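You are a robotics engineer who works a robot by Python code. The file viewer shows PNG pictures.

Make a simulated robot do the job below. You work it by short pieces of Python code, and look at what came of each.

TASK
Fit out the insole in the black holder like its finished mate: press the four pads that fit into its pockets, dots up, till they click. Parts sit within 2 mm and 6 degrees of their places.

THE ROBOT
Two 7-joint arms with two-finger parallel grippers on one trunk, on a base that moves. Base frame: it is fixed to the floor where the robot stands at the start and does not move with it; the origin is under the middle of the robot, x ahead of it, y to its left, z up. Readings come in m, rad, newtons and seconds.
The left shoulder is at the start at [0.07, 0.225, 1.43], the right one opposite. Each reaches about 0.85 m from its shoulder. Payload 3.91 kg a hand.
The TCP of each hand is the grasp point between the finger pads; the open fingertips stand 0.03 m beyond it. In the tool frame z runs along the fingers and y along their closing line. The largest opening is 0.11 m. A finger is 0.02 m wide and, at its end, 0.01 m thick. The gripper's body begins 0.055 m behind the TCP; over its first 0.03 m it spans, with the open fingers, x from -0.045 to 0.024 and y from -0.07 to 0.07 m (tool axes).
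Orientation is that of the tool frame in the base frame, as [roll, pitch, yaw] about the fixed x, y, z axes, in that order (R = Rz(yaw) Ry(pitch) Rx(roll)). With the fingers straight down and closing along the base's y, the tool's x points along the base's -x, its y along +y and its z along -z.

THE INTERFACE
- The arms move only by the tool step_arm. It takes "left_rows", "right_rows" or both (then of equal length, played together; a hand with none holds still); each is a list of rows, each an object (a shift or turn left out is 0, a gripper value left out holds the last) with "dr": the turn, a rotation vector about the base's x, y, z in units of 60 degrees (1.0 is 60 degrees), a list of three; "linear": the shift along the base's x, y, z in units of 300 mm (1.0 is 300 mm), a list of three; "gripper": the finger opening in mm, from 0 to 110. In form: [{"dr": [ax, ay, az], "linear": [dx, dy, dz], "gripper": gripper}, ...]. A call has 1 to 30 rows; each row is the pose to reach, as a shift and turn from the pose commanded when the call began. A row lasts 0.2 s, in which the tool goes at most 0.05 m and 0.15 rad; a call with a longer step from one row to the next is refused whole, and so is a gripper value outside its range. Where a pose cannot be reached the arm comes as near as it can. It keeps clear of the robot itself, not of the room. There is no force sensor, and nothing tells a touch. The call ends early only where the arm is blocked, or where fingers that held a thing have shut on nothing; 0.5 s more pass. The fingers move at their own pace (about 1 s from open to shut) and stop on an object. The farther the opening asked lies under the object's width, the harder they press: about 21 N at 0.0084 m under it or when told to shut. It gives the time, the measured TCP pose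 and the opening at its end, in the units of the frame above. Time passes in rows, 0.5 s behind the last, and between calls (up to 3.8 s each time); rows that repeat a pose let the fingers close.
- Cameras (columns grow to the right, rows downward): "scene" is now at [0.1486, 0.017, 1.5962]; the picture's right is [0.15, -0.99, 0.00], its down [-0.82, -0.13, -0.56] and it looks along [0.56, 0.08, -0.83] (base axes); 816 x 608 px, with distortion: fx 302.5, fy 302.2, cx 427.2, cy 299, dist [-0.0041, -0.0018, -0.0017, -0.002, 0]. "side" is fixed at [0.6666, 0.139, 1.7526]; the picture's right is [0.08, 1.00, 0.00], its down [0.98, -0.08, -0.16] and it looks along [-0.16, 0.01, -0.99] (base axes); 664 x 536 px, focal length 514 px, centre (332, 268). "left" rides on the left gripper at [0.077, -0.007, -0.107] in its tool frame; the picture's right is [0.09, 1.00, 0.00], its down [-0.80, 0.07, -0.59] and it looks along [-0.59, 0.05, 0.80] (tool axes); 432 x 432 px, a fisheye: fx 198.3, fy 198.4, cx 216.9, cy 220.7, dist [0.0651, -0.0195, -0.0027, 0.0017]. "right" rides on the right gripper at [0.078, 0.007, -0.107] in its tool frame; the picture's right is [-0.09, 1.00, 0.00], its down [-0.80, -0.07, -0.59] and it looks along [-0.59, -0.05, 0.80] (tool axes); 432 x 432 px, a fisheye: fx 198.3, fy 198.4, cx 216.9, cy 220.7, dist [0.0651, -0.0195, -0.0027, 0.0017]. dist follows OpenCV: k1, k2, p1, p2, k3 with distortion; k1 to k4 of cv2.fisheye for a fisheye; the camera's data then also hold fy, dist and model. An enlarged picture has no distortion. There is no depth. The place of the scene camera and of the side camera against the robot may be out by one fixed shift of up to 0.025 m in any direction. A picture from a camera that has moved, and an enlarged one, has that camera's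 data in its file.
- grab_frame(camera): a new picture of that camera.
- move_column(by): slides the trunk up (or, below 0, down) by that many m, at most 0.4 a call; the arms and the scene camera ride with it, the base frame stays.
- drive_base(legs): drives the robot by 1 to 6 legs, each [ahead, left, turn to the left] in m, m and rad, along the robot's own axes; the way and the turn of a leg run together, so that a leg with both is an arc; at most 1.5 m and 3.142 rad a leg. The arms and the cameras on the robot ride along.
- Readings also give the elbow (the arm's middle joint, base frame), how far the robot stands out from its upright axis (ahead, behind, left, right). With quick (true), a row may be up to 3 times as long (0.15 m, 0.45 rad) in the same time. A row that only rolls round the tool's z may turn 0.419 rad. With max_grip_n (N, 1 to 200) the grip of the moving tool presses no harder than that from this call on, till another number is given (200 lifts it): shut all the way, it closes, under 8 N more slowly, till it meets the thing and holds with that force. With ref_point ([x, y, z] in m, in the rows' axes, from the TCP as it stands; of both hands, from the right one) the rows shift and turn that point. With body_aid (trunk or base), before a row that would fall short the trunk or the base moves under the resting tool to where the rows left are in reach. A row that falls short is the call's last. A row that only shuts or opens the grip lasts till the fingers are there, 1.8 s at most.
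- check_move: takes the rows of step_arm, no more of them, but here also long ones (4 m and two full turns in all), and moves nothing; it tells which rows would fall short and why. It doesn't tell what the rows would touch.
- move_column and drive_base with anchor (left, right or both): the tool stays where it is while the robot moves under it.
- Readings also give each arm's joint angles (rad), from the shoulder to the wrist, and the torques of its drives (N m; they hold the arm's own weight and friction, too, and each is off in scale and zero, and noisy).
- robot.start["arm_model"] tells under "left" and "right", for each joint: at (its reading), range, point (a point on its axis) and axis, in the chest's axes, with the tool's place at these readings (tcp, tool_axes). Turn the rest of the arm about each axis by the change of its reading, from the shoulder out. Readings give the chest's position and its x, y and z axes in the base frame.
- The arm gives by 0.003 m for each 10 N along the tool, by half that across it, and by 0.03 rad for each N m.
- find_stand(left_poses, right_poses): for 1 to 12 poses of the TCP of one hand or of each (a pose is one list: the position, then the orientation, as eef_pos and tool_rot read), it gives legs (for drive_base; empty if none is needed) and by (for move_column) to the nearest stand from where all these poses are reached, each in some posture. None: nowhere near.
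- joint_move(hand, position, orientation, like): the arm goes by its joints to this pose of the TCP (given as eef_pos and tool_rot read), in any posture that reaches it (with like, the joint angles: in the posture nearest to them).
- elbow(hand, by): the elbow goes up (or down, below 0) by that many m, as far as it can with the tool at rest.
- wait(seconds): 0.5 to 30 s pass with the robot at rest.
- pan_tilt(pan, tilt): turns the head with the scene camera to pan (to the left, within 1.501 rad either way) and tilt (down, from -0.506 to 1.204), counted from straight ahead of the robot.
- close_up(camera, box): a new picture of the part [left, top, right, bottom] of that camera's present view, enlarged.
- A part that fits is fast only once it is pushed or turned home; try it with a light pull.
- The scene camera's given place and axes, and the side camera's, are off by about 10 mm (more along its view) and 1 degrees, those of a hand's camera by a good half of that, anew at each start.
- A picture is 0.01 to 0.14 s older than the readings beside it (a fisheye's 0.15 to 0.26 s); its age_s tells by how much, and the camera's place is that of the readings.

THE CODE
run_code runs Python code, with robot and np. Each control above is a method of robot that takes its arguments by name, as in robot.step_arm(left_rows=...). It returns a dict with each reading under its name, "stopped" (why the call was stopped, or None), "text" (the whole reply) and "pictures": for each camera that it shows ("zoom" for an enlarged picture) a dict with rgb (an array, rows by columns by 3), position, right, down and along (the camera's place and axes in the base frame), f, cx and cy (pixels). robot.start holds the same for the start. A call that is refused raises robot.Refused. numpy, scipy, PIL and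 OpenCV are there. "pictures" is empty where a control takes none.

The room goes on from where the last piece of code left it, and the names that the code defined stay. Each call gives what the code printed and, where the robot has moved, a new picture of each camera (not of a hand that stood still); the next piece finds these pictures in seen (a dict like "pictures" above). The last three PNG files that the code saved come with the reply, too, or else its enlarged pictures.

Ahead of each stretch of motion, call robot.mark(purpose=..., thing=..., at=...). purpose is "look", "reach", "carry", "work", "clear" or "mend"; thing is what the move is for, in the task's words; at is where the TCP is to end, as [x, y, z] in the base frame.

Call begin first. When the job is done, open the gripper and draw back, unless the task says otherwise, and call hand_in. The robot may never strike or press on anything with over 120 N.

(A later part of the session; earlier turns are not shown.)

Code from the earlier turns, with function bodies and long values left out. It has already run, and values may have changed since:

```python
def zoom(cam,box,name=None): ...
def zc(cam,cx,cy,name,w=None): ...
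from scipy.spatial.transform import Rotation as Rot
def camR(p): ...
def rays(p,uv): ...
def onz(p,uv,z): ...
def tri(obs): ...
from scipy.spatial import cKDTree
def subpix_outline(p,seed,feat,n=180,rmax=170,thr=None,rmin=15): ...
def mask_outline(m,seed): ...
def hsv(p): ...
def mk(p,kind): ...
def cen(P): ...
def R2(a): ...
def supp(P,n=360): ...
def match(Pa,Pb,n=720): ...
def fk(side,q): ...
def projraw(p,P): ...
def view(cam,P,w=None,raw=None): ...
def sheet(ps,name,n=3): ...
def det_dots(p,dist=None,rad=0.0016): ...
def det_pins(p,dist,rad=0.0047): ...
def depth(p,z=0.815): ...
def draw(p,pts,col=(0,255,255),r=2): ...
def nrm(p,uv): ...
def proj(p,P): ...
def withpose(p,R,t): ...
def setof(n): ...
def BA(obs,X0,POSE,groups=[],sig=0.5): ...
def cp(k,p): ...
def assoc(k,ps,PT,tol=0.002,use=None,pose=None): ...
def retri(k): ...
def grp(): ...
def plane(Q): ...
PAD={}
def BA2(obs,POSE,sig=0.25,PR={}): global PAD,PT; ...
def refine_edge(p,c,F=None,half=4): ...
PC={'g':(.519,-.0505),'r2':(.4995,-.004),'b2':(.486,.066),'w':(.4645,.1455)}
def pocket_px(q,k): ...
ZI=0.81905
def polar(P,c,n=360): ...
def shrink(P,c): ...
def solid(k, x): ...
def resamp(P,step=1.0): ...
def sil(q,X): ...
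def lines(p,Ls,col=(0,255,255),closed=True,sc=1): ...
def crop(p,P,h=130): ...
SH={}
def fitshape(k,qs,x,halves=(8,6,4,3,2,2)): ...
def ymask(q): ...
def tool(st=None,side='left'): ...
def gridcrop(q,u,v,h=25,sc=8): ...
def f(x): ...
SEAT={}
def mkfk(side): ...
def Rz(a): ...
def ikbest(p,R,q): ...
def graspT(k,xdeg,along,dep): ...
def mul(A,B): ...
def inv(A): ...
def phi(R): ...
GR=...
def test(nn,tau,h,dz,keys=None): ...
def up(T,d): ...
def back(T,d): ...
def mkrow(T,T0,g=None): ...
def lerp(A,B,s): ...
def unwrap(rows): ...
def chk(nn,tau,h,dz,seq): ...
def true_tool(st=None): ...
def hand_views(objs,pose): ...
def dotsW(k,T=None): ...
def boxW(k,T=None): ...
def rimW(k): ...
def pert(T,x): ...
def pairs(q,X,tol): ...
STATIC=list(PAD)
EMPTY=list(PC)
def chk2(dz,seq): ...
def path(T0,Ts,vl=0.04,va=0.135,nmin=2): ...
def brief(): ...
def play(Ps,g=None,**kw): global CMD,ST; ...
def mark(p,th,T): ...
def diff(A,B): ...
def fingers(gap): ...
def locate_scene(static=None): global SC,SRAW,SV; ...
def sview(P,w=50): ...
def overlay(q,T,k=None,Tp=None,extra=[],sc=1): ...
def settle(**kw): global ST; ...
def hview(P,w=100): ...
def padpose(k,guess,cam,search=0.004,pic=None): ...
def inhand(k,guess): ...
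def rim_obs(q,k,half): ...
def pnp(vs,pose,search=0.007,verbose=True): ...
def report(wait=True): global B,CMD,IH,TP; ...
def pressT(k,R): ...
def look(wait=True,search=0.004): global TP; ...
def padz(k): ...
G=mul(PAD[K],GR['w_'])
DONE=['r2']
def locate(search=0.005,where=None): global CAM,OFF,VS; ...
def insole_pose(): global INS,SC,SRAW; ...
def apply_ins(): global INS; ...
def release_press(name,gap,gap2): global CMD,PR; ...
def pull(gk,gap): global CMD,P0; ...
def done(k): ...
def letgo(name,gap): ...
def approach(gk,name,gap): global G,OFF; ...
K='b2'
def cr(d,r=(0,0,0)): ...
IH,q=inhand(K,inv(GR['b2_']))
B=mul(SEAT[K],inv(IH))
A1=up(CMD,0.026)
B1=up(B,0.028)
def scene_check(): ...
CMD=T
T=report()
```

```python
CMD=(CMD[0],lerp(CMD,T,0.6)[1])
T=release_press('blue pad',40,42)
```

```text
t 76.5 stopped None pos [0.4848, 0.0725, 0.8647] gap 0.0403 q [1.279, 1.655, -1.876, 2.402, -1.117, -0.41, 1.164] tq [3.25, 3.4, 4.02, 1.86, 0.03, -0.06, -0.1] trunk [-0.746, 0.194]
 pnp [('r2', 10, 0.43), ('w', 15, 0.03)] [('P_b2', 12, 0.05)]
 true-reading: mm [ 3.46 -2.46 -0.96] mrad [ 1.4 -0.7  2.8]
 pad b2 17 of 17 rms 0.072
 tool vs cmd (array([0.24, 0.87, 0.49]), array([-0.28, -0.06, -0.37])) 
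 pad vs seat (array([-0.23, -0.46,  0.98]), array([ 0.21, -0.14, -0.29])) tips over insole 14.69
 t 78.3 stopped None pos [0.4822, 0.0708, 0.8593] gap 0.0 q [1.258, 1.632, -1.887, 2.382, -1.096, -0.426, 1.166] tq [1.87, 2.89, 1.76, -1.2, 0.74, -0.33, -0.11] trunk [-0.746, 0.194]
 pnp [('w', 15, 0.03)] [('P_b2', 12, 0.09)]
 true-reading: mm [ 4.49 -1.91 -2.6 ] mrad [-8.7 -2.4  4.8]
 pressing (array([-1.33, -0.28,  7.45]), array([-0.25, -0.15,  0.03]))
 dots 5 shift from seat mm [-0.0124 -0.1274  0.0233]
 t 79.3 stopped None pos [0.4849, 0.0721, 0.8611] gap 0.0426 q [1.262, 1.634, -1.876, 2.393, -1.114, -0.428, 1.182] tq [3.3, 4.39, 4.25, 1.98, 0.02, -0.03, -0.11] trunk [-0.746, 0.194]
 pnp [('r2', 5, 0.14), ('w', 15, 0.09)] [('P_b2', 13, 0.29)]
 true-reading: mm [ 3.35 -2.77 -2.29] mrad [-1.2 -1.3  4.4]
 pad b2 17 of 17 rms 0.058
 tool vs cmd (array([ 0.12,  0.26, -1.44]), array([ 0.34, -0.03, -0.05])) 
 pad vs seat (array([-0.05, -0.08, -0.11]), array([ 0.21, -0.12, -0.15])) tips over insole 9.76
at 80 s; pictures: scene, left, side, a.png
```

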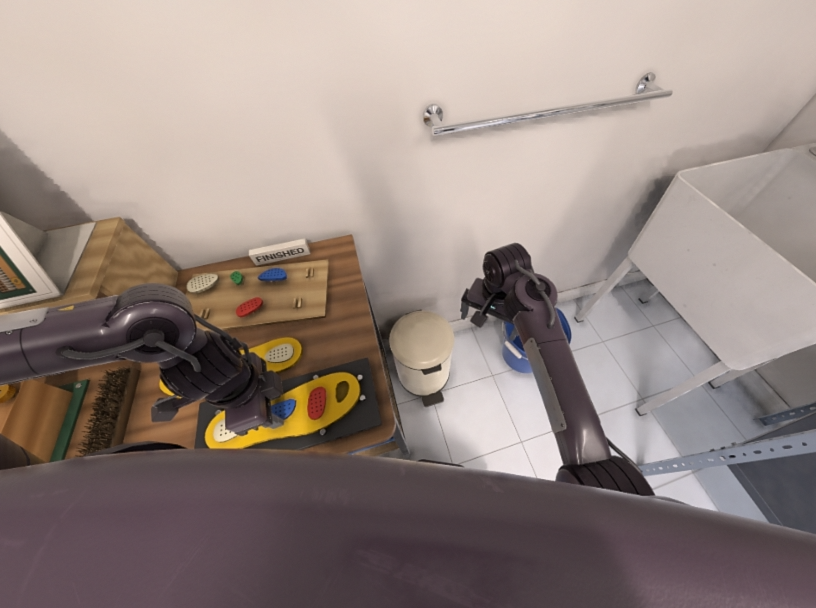

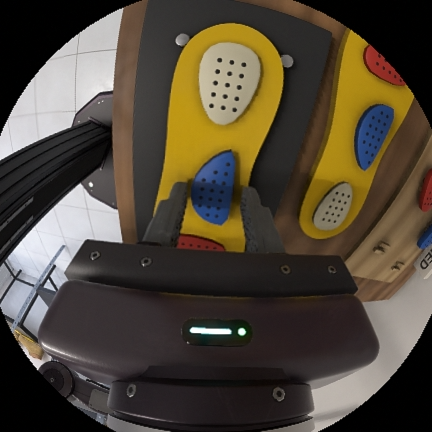

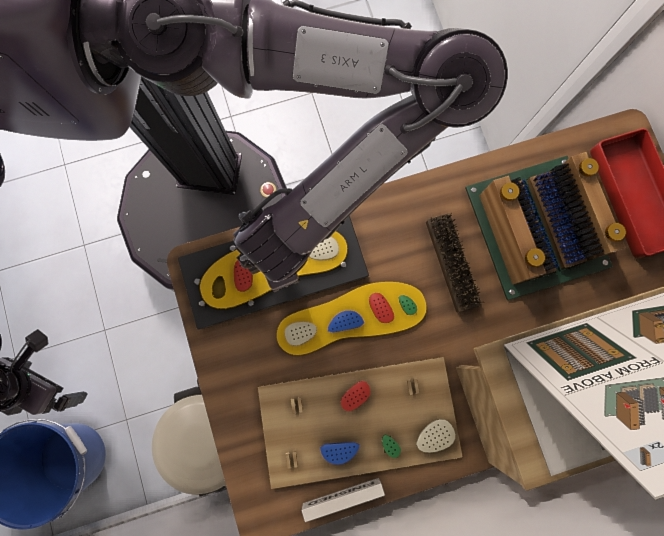

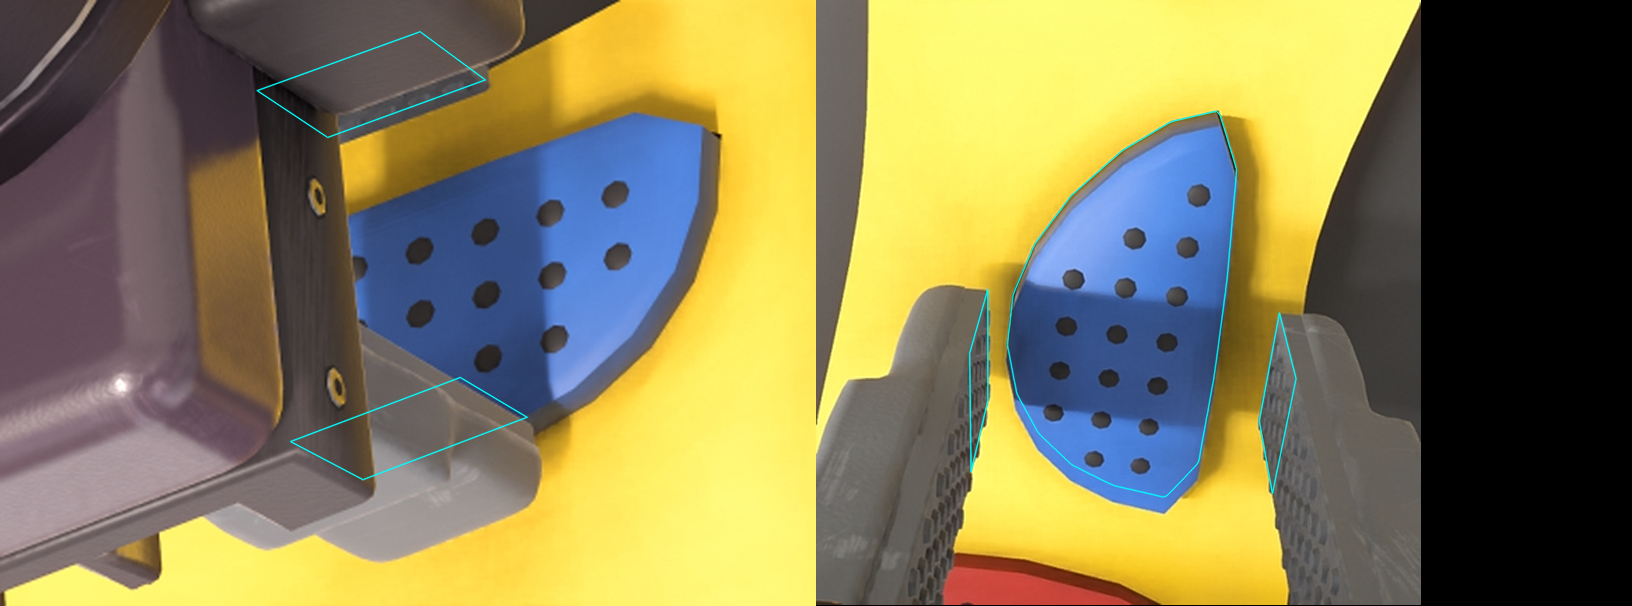

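```python
TPrest=TP
CMD=lerp(CMD,T,0.7)
T=pull('b2_',42)
```

```text
t 82.4 stopped None pos [0.4806, 0.0717, 0.8526] gap 0.0335 q [1.241, 1.634, -1.887, 2.382, -1.072, -0.436, 1.161] tq [4.53, 4.66, 4.3, 2.25, -0.03, -0.07, -0.03] trunk [-0.746, 0.194]
 pnp [('w', 15, 0.03)] [('P_b2', 15, 0.07)]
 true-reading: mm [ 5.38 -3.99 -2.85] mrad [ 1.4 -2.8  2.5]
 pad b2 17 of 17 rms 0.072
 tool vs cmd (array([ 0.06, -0.69, -3.2 ]), array([-0.07, -0.25,  0.13])) 
 pad vs seat (array([-0.07, -0.09,  0.09]), array([ 0.06, -0.09, -0.17])) tips over insole 0.8
at 83 s; pictures: scene, left, side, a.png
```

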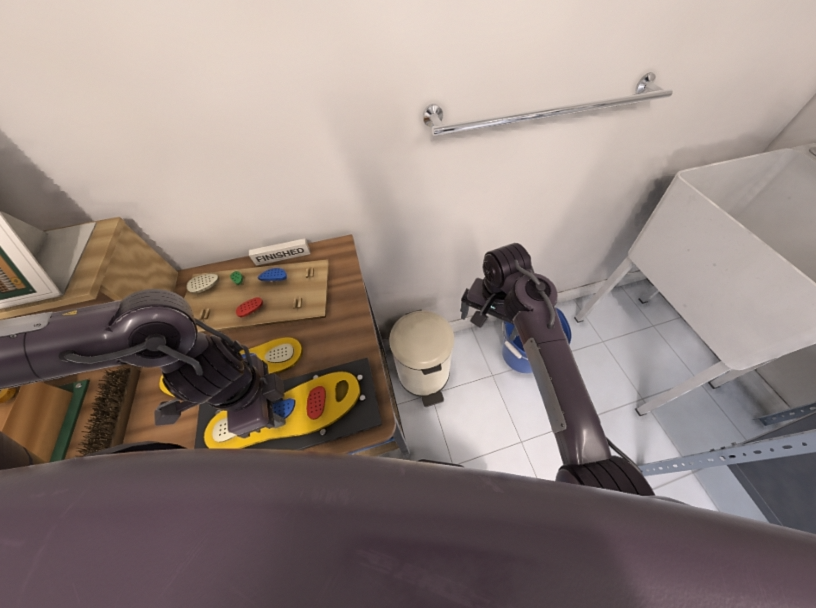

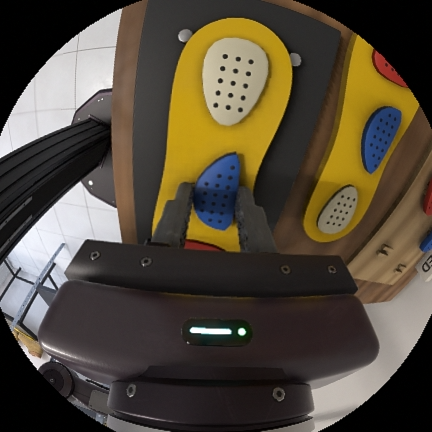

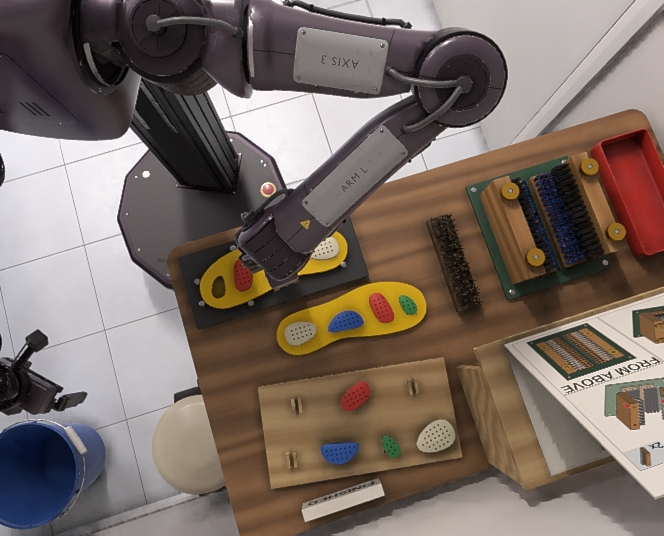

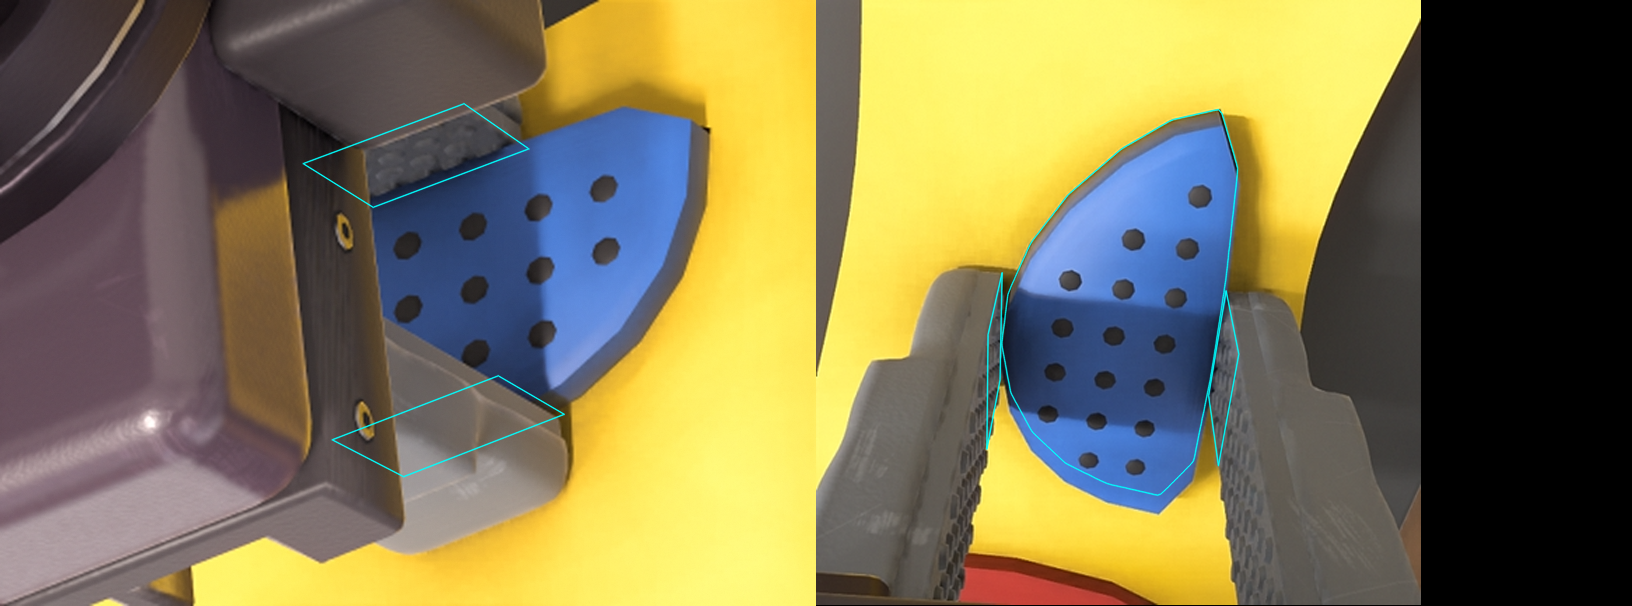

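```python
TP=TPrest;done('b2');letgo('blue pad',42)
K='g';GR['g']=graspT('g',79+180,-0.003,0.0059)
A=mul(PAD[K],GR['g']);Bg=mul(SEAT[K],GR['g'])
t=robot.check_move(left_rows=unwrap([mkrow(X,CMD) for X in [lerp(up(CMD,.02),up(A,.04),.5),up(A,.04),A,up(A,.03),lerp(up(A,.04),up(Bg,.04),.5),up(Bg,.03),up(Bg,-.005)]]))['text'];print(t)
assert 'every row' in t
T=approach('g','green pad',36)
```

```text
t 84.4 stopped None pos [0.4807, 0.0713, 0.8656] gap 0.0419 q [1.255, 1.655, -1.857, 2.41, -1.117, -0.415, 1.182] tq [4.17, 4.49, 4.23, 2.25, -0.06, 0.09, -0.08] trunk [-0.746, 0.194]
every row is in reach
 t 88.5 stopped None pos [0.8201, 0.2482, 0.8619] gap 0.0357 q [1.381, 0.887, -1.765, 0.6, -1.269, 0.208, 2.246] tq [14.91, 2.77, 3.23, -2.55, 0.07, 0.07, -0.1] trunk [-0.746, 0.194]
 pnp [('g', 7, 0.25), ('r1', 15, 0.1), ('b1', 17, 0.07), ('W', 17, 0.05)] []
 true-reading: mm [ 1.35 -1.04 -2.33] mrad [ 0.6 -1.   4.5]
(array([ 1.01,  1.83, -1.16]), array([ 0.06, -0.03, -0.17]))
at 89 s; pictures: scene, left, side, a.png
```

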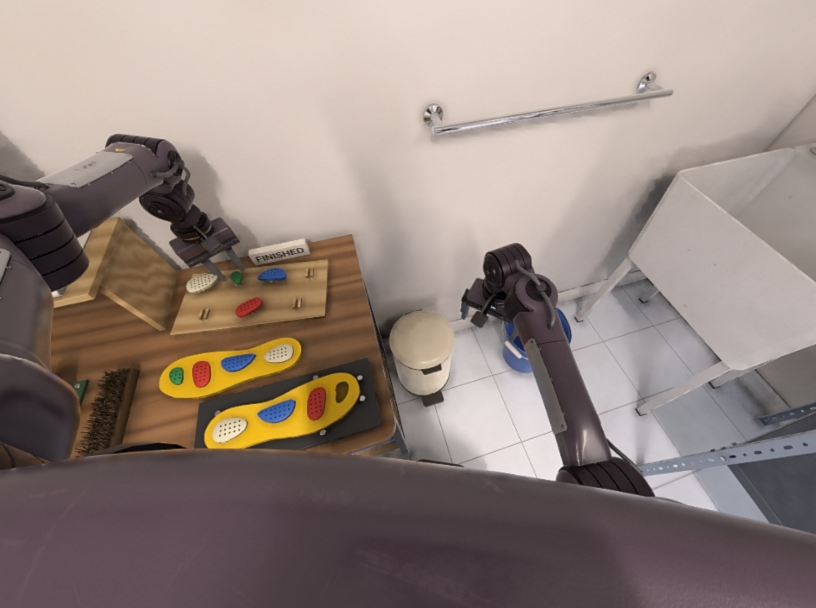

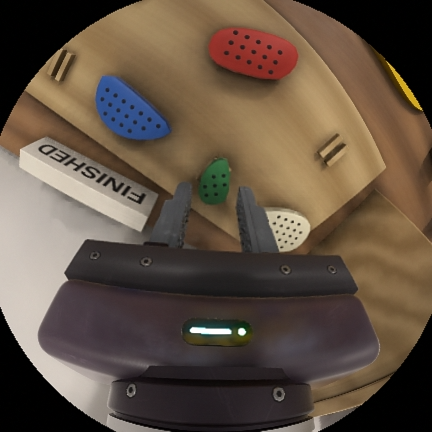

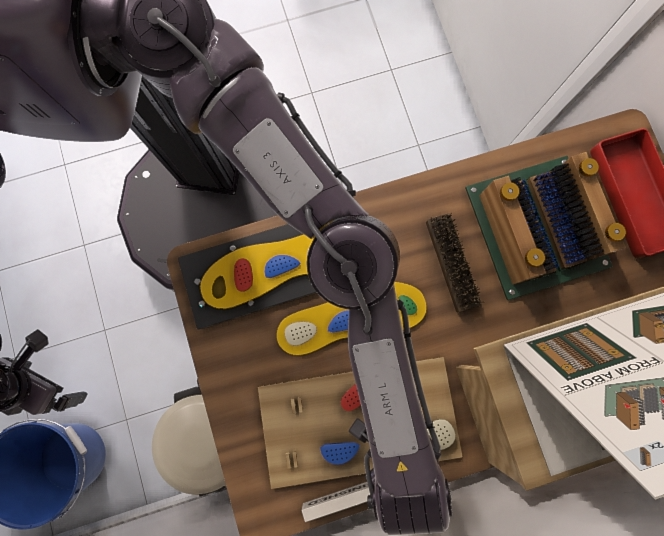

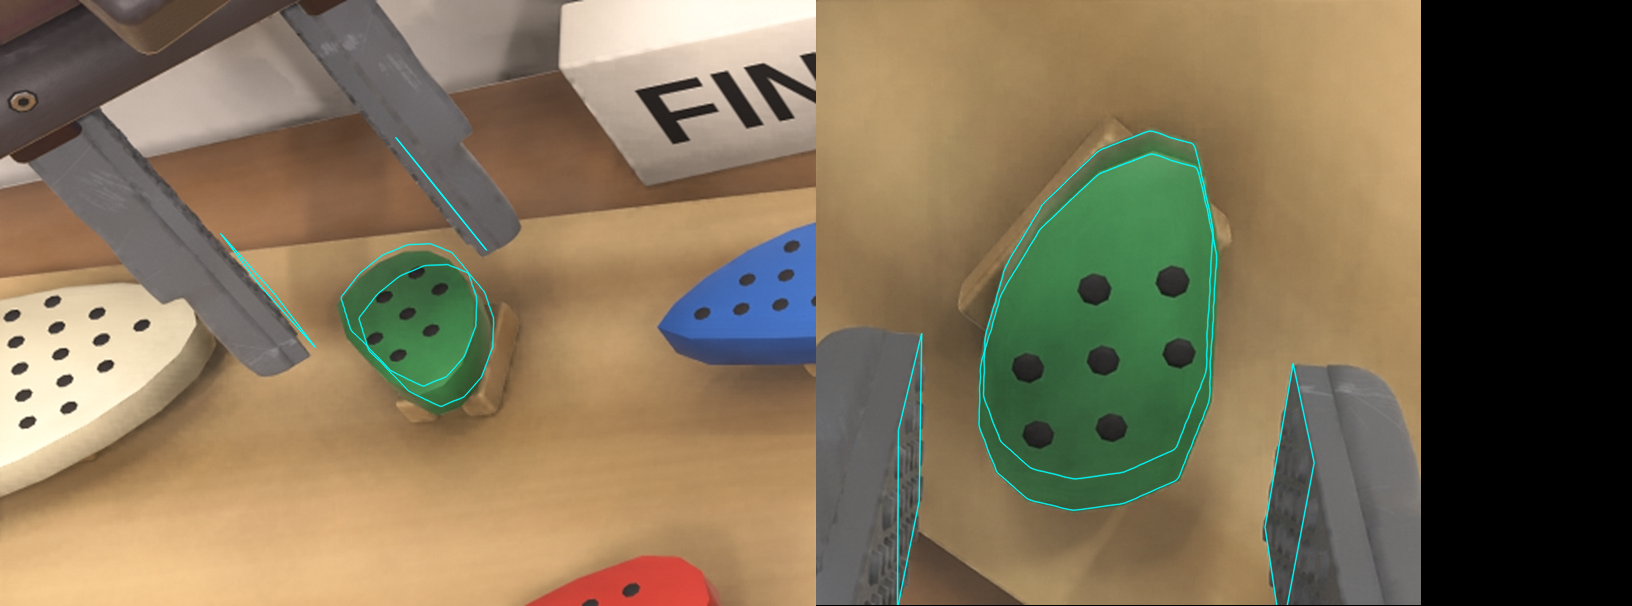

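```python
insole_pose();apply_ins()
CMD=T
play(path(CMD,[G],vl=0.012),33)
T=settle();e=G[0].T@(T[1]-G[1])*1000;print(e)
if abs(e[1])<0.8 and abs(e[2])<0.7: play([CMD],[0],max_grip_n=14);CMD=T
else:
    CMD=lerp(CMD,T,0.75);play([G,G],[None,0],max_grip_n=14)
IH,q=inhand(K,inv(GR['g']))
sheet([overlay(q,(np.eye(3),np.zeros(3)),K,IH,sc=1.6)],'a.png')
```

```text
pnp [('g', 7, 0.16), ('r1', 15, 0.13), ('b1', 17, 0.09), ('W', 27, 0.05), ('mg', 7, 0.17), ('mr', 15, 0.21), ('mb', 17, 0.39), ('mw', 15, 0.14)] []
 scene cam moved (array([ 3.27, -0.85,  1.98]), array([0.01, 0.16, 0.02]))
 pnp [('r2', 15, 0.36), ('w', 15, 0.12), ('b2', 17, 0.24)] [('P_g', 120, 0.26)]
  g (array([-0.32, -0.13,  0.37]), array([ 0.16, -0.26,  0.01]))
  r2 (array([-0.33, -0.14,  0.4 ]), array([ 0.16, -0.26,  0.01]))
  b2 (array([-0.35, -0.15,  0.53]), array([ 0.16, -0.26,  0.01]))
  w (array([-0.36, -0.14,  0.64]), array([ 0.16, -0.26,  0.01]))
 t 90.6 stopped None pos [0.817, 0.247, 0.8512] gap 0.0326 q [1.351, 0.878, -1.754, 0.593, -1.251, 0.208, 2.258] tq [15.47, 3.38, 3.33, -2.62, -0.05, 0.08, -0.13] trunk [-0.746, 0.194]
 pnp [('g', 6, 0.23), ('r1', 15, 0.06), ('b1', 17, 0.04), ('W', 15, 0.06)] []
 true-reading: mm [ 3.31 -1.59 -2.1 ] mrad [ 2.5 -3.4  3.3]
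[ 1.0785  0.7814 -1.6713]
 t 92.6 stopped None pos [0.819, 0.2466, 0.8474] gap 0.0241 q [1.347, 0.874, -1.754, 0.593, -1.244, 0.202, 2.251] tq [15.82, 4.05, 3.34, -2.22, -0.08, -0.09, -0.06] trunk [-0.746, 0.194]
 pad g 3 of 7 rms 0.001
 in hand vs guess (array([-0.55, -0.03, -0.85]), array([0.81, 0.05, 0.1 ]))
at 93 s; pictures: scene, left, side, a.png
```

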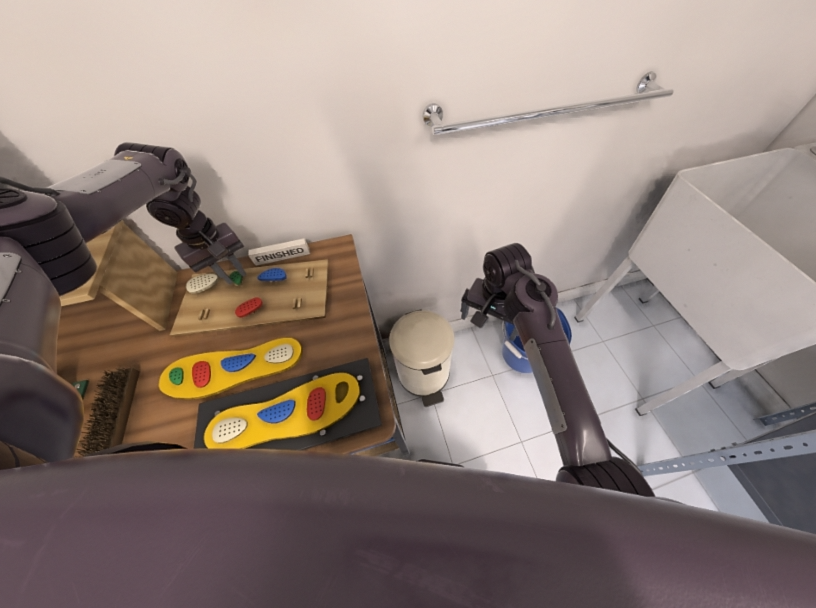

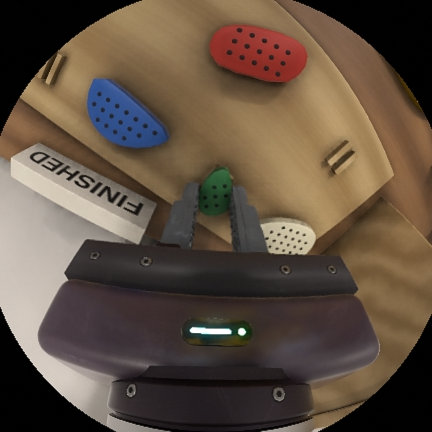

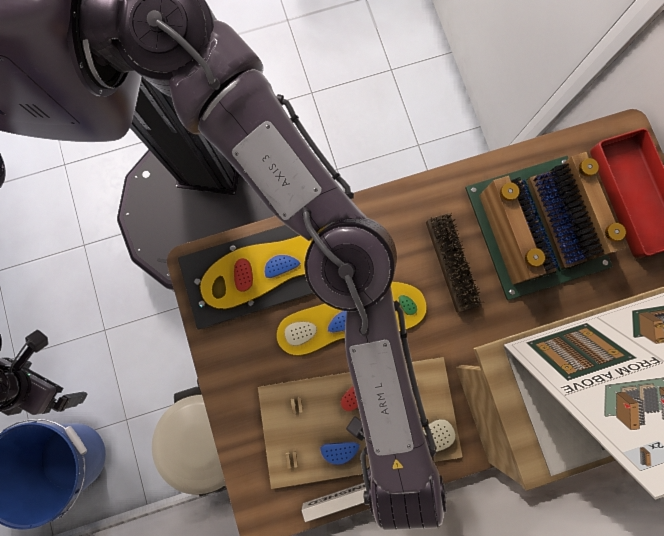

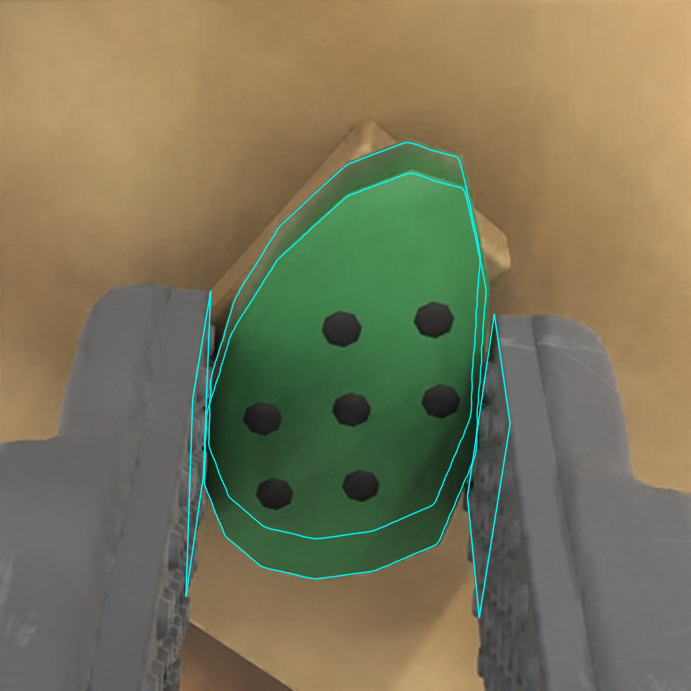

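```python
_dd=det_dots
def det_dots(p,dist=None,rad=0.0016):
    a=_dd(p,dist,rad);b=_dd({**p,'rgb':p['rgb'].astype(np.float32)*1.8-25},dist,rad)
    if len(a) and len(b): b=b[cKDTree(a).query(b)[0]>4]
    return np.r_[a,b]
IH,q=inhand(K,inv(GR['g']))
STATIC.remove(K)
B=mul(SEAT[K],inv(IH))
red=(solid('r2',SH['r2'])[:360]@PAD['r2'][0].T+PAD['r2'][1]-B[1])@B[0];print('red edge at tool y',np.abs(red[np.abs(red[:,0])<0.0115,1]).min())
mark('carry','green pad',B)
A1=up(CMD,0.026);B1=up(B,0.032)
play(path(CMD,[A1,up(lerp(A1,B1,.5),0.012),B1,up(B,0.010)]))
OFF=(Rot.from_rotvec([.0,-.001,.003]).as_matrix(),np.array([.0035,-.0025,-.0018]))
T=report();scene_check()
```

```text
pad g 6 of 7 rms 0.14
 in hand vs guess (array([-0.31, -0.05, -1.26]), array([ 1.06,  0.76, -0.04]))
red edge at tool y 0.029962555818348047
 t 96.3 stopped None pos [0.5199, -0.043, 0.8592] gap 0.0241 q [1.175, 1.086, -1.674, 2.286, -1.353, -0.454, 2.983] tq [9.11, 3.23, 4.82, 2.29, -0.02, 0.0, -0.1] trunk [-0.746, 0.194]
 pnp [('r2', 15, 0.25), ('w', 15, 0.12), ('b2', 17, 0.3)] [('P_g', 47, 0.5)]
 true-reading: mm [ 4.08 -2.91 -1.21] mrad [-4.3 -2.9  2.7]
 pad g 6 of 7 rms 0.047
 in hand vs guess (array([ 0.12,  0.05, -0.09]), array([-0.44,  0.12,  0.  ]))
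 tool vs cmd (array([ 1.38, -0.61,  0.98]), array([-0.36, -0.1 ,  0.04])) 
 pad vs seat (array([ 1.29, -0.71, 11.06]), array([0.07, 0.04, 0.04]))
 pnp [('w', 15, 0.13), ('b2', 17, 0.23)] [('P_g', 34, 0.25)]
 scene says pad lies 3 [ 0.07 -0.2   0.  ] mm from the hand estimate
at 97 s; pictures: scene, left, side, a.png
```

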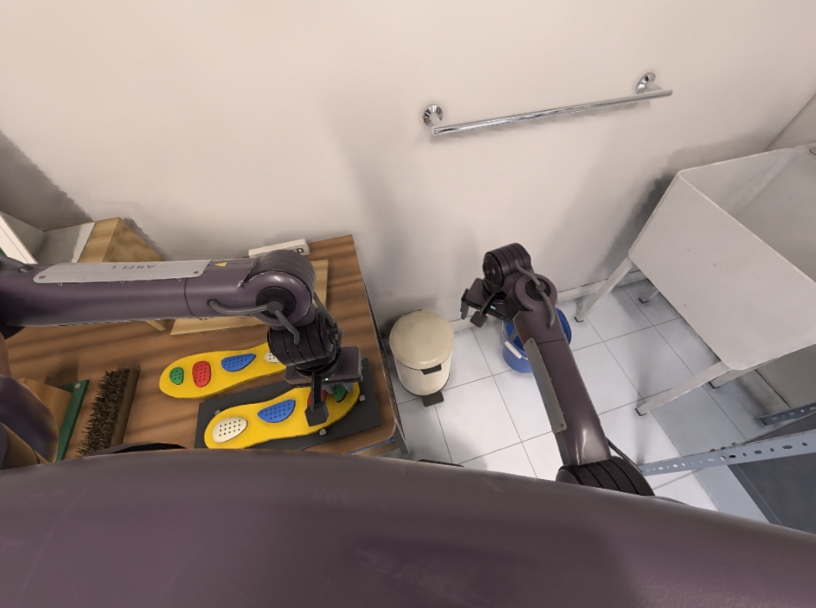

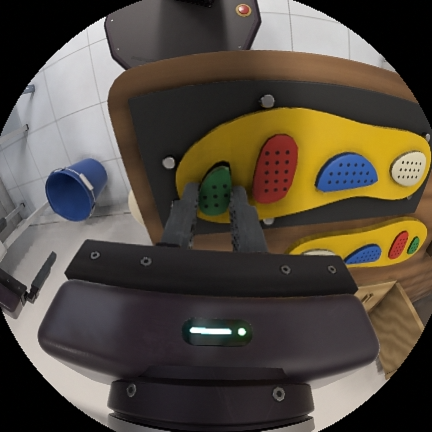

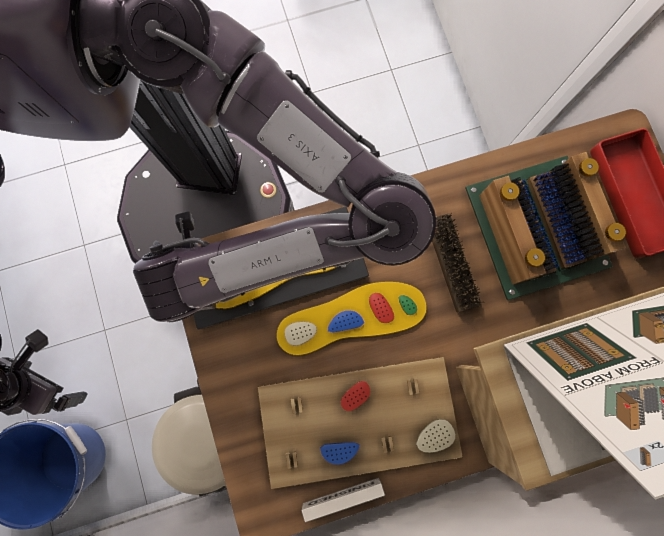

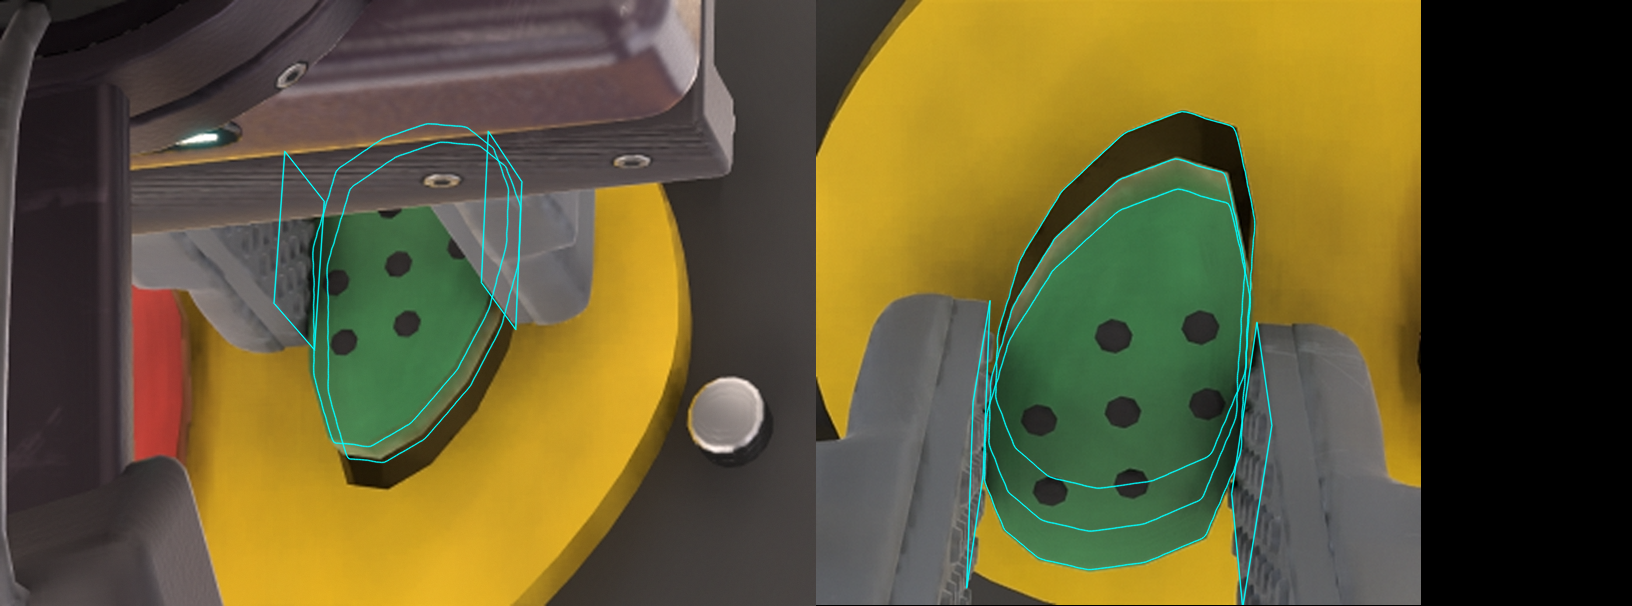

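```python
CMD=T
t=robot.check_move(left_rows=[mkrow(up(B,z),CMD) for z in (0.005,0.002,0.015,0.0)])['text'];assert 'every row' in t,t
play([up(B,0.008),up(B,0.0056)]);T=report()
```

```text
t 97.7 stopped None pos [0.5188, -0.0432, 0.853] gap 0.0241 q [1.159, 1.086, -1.682, 2.278, -1.335, -0.471, 2.971] tq [9.04, 3.01, 5.06, 2.39, -0.13, 0.04, -0.04] trunk [-0.746, 0.194]
 pnp [('r2', 15, 0.19), ('b2', 17, 0.36)] [('P_g', 26, 0.3)]
 true-reading: mm [ 3.41 -2.11 -0.72] mrad [-6.4 -4.9  1.9]
 pad g 6 of 7 rms 0.049
 in hand vs guess (array([-0.01,  0.  ,  0.02]), array([-0.06, -0.02, -0.  ]))
 tool vs cmd (array([-0.35, -0.44, -0.25]), array([-0.05, -0.08, -0.  ])) 
 pad vs seat (array([-0.31, -0.45,  5.33]), array([ 0.02, -0.1 ,  0.  ]))
at 98 s; pictures: scene, left, side, a.png
```

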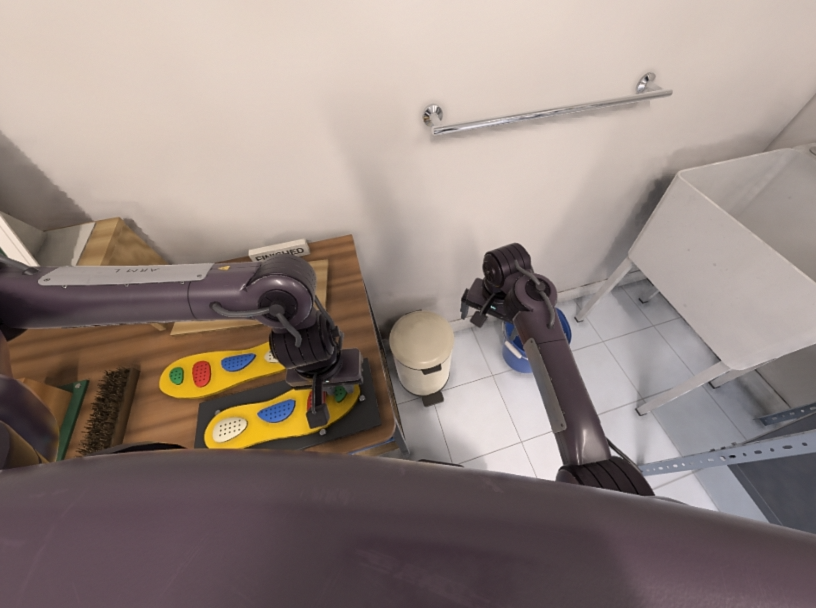

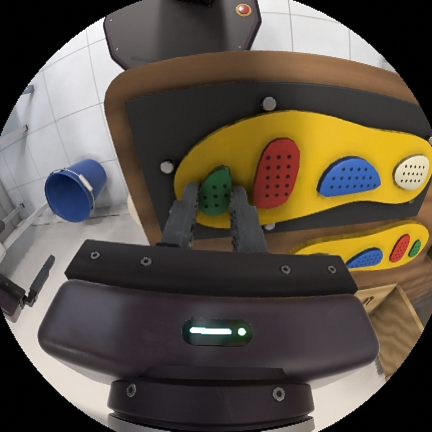

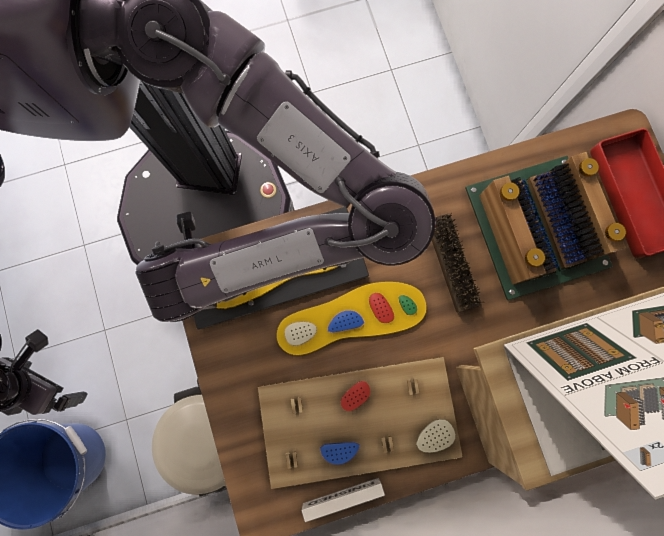

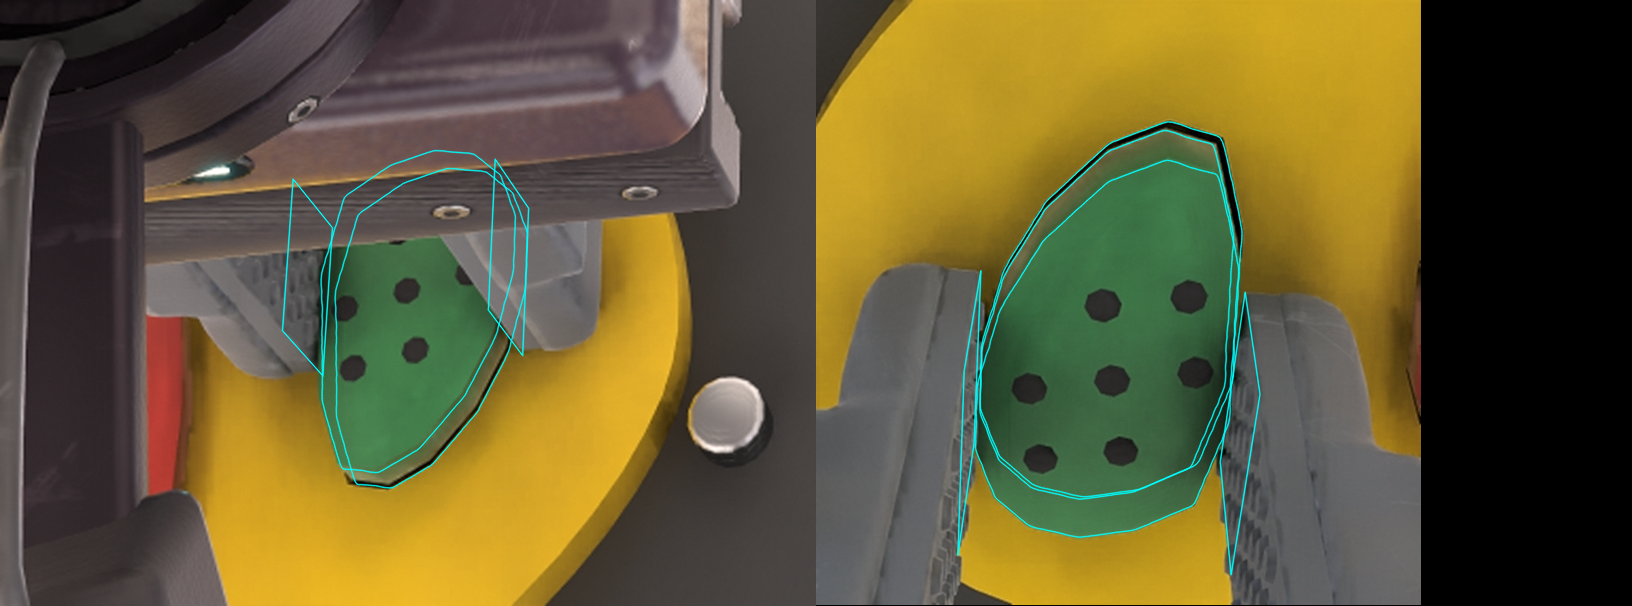

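```python
CMD=lerp(CMD,T,0.75)
play([up(B,0.0046),up(B,0.0034),up(B,0.0025)]);T=report(False)
```

```text
t 99.0 stopped None pos [0.5188, -0.0429, 0.8508] gap 0.024 q [1.155, 1.082, -1.682, 2.271, -1.33, -0.473, 2.965] tq [7.97, 2.9, 4.54, 1.91, 0.2, -0.13, -0.09] trunk [-0.746, 0.194]
 pnp [('r2', 15, 0.19), ('b2', 17, 0.34)] [('P_g', 28, 0.48)]
 true-reading: mm [ 3.79 -2.85 -0.42] mrad [-2.5 -6.4  3.1]
 pad g 6 of 7 rms 0.049
 in hand vs guess (array([-0.01,  0.01,  0.02]), array([-0.  , -0.03, -0.  ]))
 tool vs cmd (array([-0.17, -0.5 ,  0.84]), array([ 0.12, -0.19,  0.07])) 
 pad vs seat (array([-0.09, -0.45,  3.31]), array([ 0.13, -0.22,  0.07]))
at 99 s; pictures: scene, side, a.png
```

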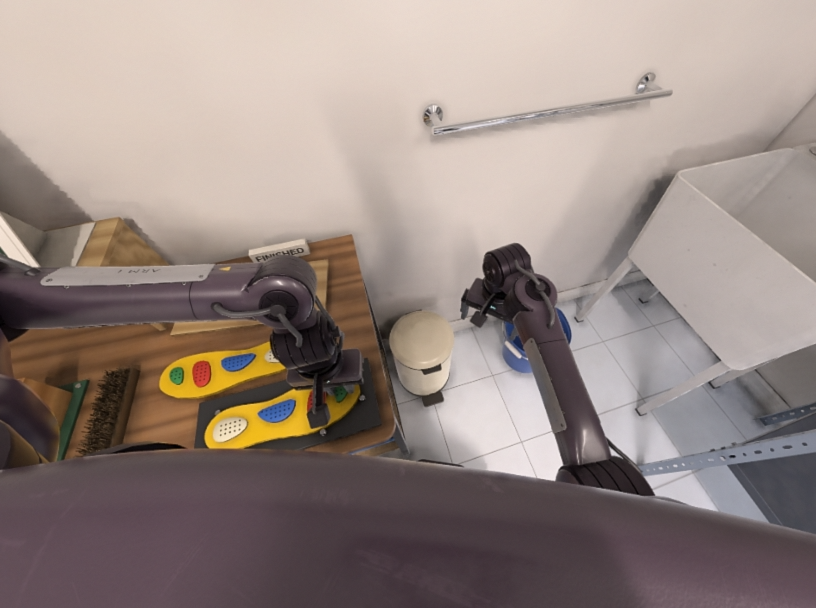

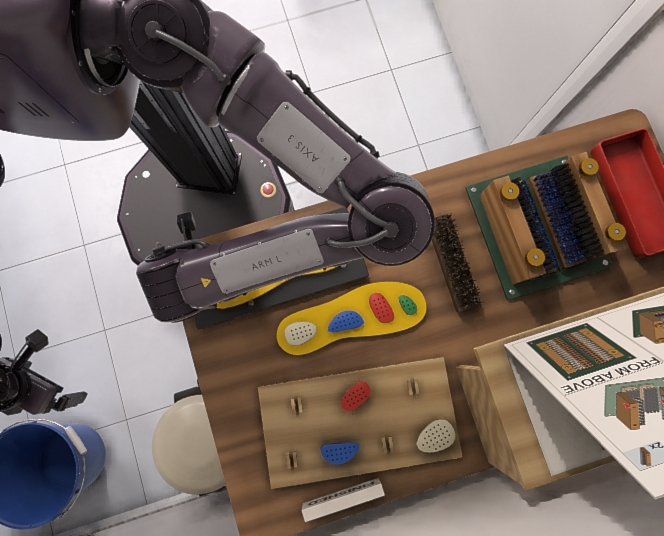

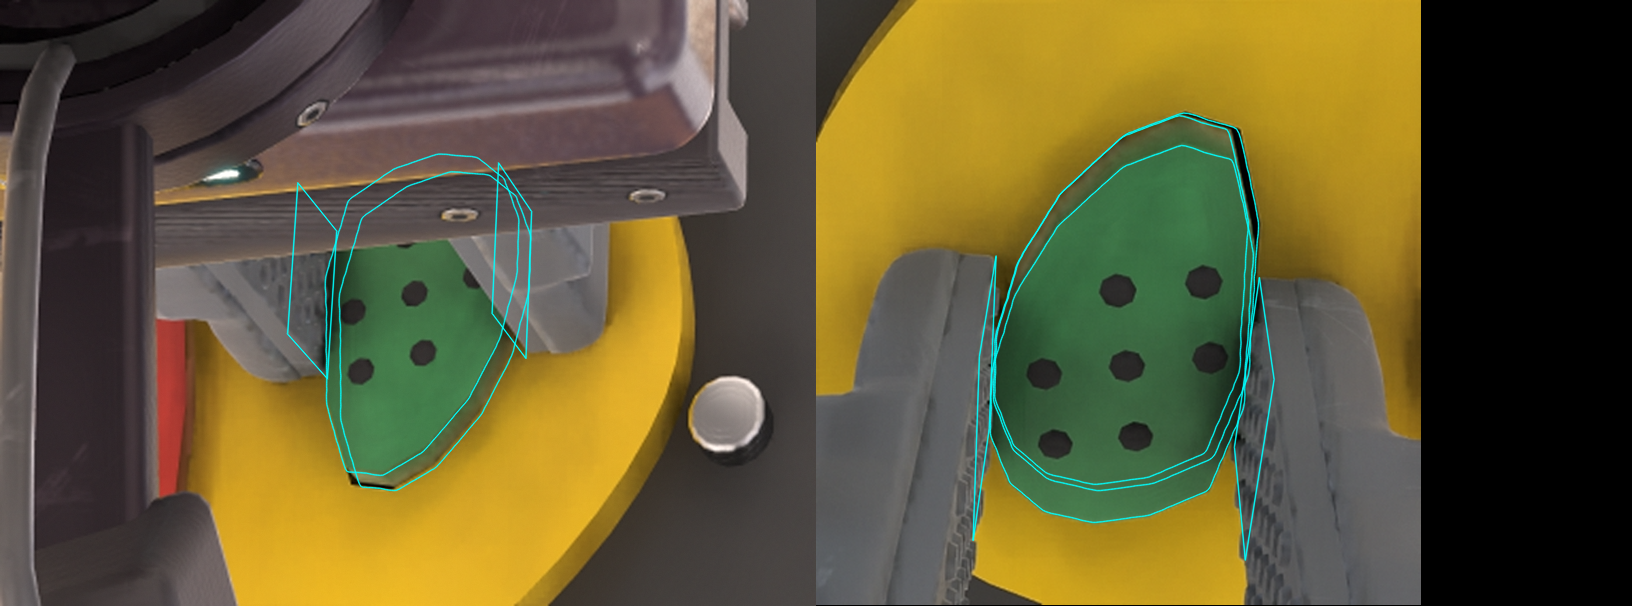

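```python
CMD=(CMD[0],np.r_[T[1][:2],CMD[1][2]+0.0004])
play([up(B,0.0026)]);T=report(False)
assert np.abs(diff(TP,SEAT[K])[0][:2]).max()<0.6
T=release_press('green pad',30,31)
```

```text
t 99.4 stopped None pos [0.5188, -0.0429, 0.8507] gap 0.024 q [1.154, 1.086, -1.682, 2.271, -1.326, -0.473, 2.96] tq [7.43, 3.75, 4.16, 1.75, -0.12, -0.08, -0.09] trunk [-0.746, 0.194]
 pnp [('r2', 15, 0.21), ('b2', 17, 0.32)] [('P_g', 27, 0.47)]
 true-reading: mm [ 3.92 -2.89 -0.24] mrad [-3.6 -4.2  4.6]
 pad g 6 of 7 rms 0.054
 in hand vs guess (array([-0.  , -0.  , -0.01]), array([-0.  ,  0.02,  0.  ]))
 tool vs cmd (array([-0.05, -0.54,  0.79]), array([ 0.01, -0.09,  0.1 ])) 
 pad vs seat (array([-0.01, -0.54,  3.4 ]), array([ 0.01, -0.08,  0.1 ]))
 t 100.8 stopped None pos [0.5172, -0.0428, 0.861] gap 0.03 q [1.169, 1.1, -1.665, 2.297, -1.353, -0.438, 2.978] tq [8.69, 2.9, 4.89, 1.75, -0.06, 0.08, -0.07] trunk [-0.746, 0.194]
 pnp [('r2', 15, 0.28), ('w', 15, 0.12), ('b2', 17, 0.35)] [('P_g', 31, 0.44)]
 true-reading: mm [ 4.21  0.59 -2.99] mrad [-4.9 -3.3  3.5]
 pad g 7 of 7 rms 0.032
 tool vs cmd (array([ 0.89,  2.41, -3.24]), array([ 0.32, -0.16,  0.09])) 
 pad vs seat (array([0.21, 0.03, 1.54]), array([-0.11,  0.42,  0.7 ])) tips over insole 8.96
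Traceback (most recent call last):
  File "code78", line 5, in <module>
    T=release_press('green pad',30,31)
  File "code57", line 7, in release_press
    assert np.abs(d[:2]).max()<1 and d[2]<1.5 and np.abs(a).max()<1.5,'not flat in pocket'
           ^^^^^^^^^^^^^^^^^^^^^^^^^^^^^^^^^^^^^^^^^^^^^^^^^^^^^^^^^^
AssertionError: not flat in pocket
at 101 s; pictures: scene, left, side, a.png
```

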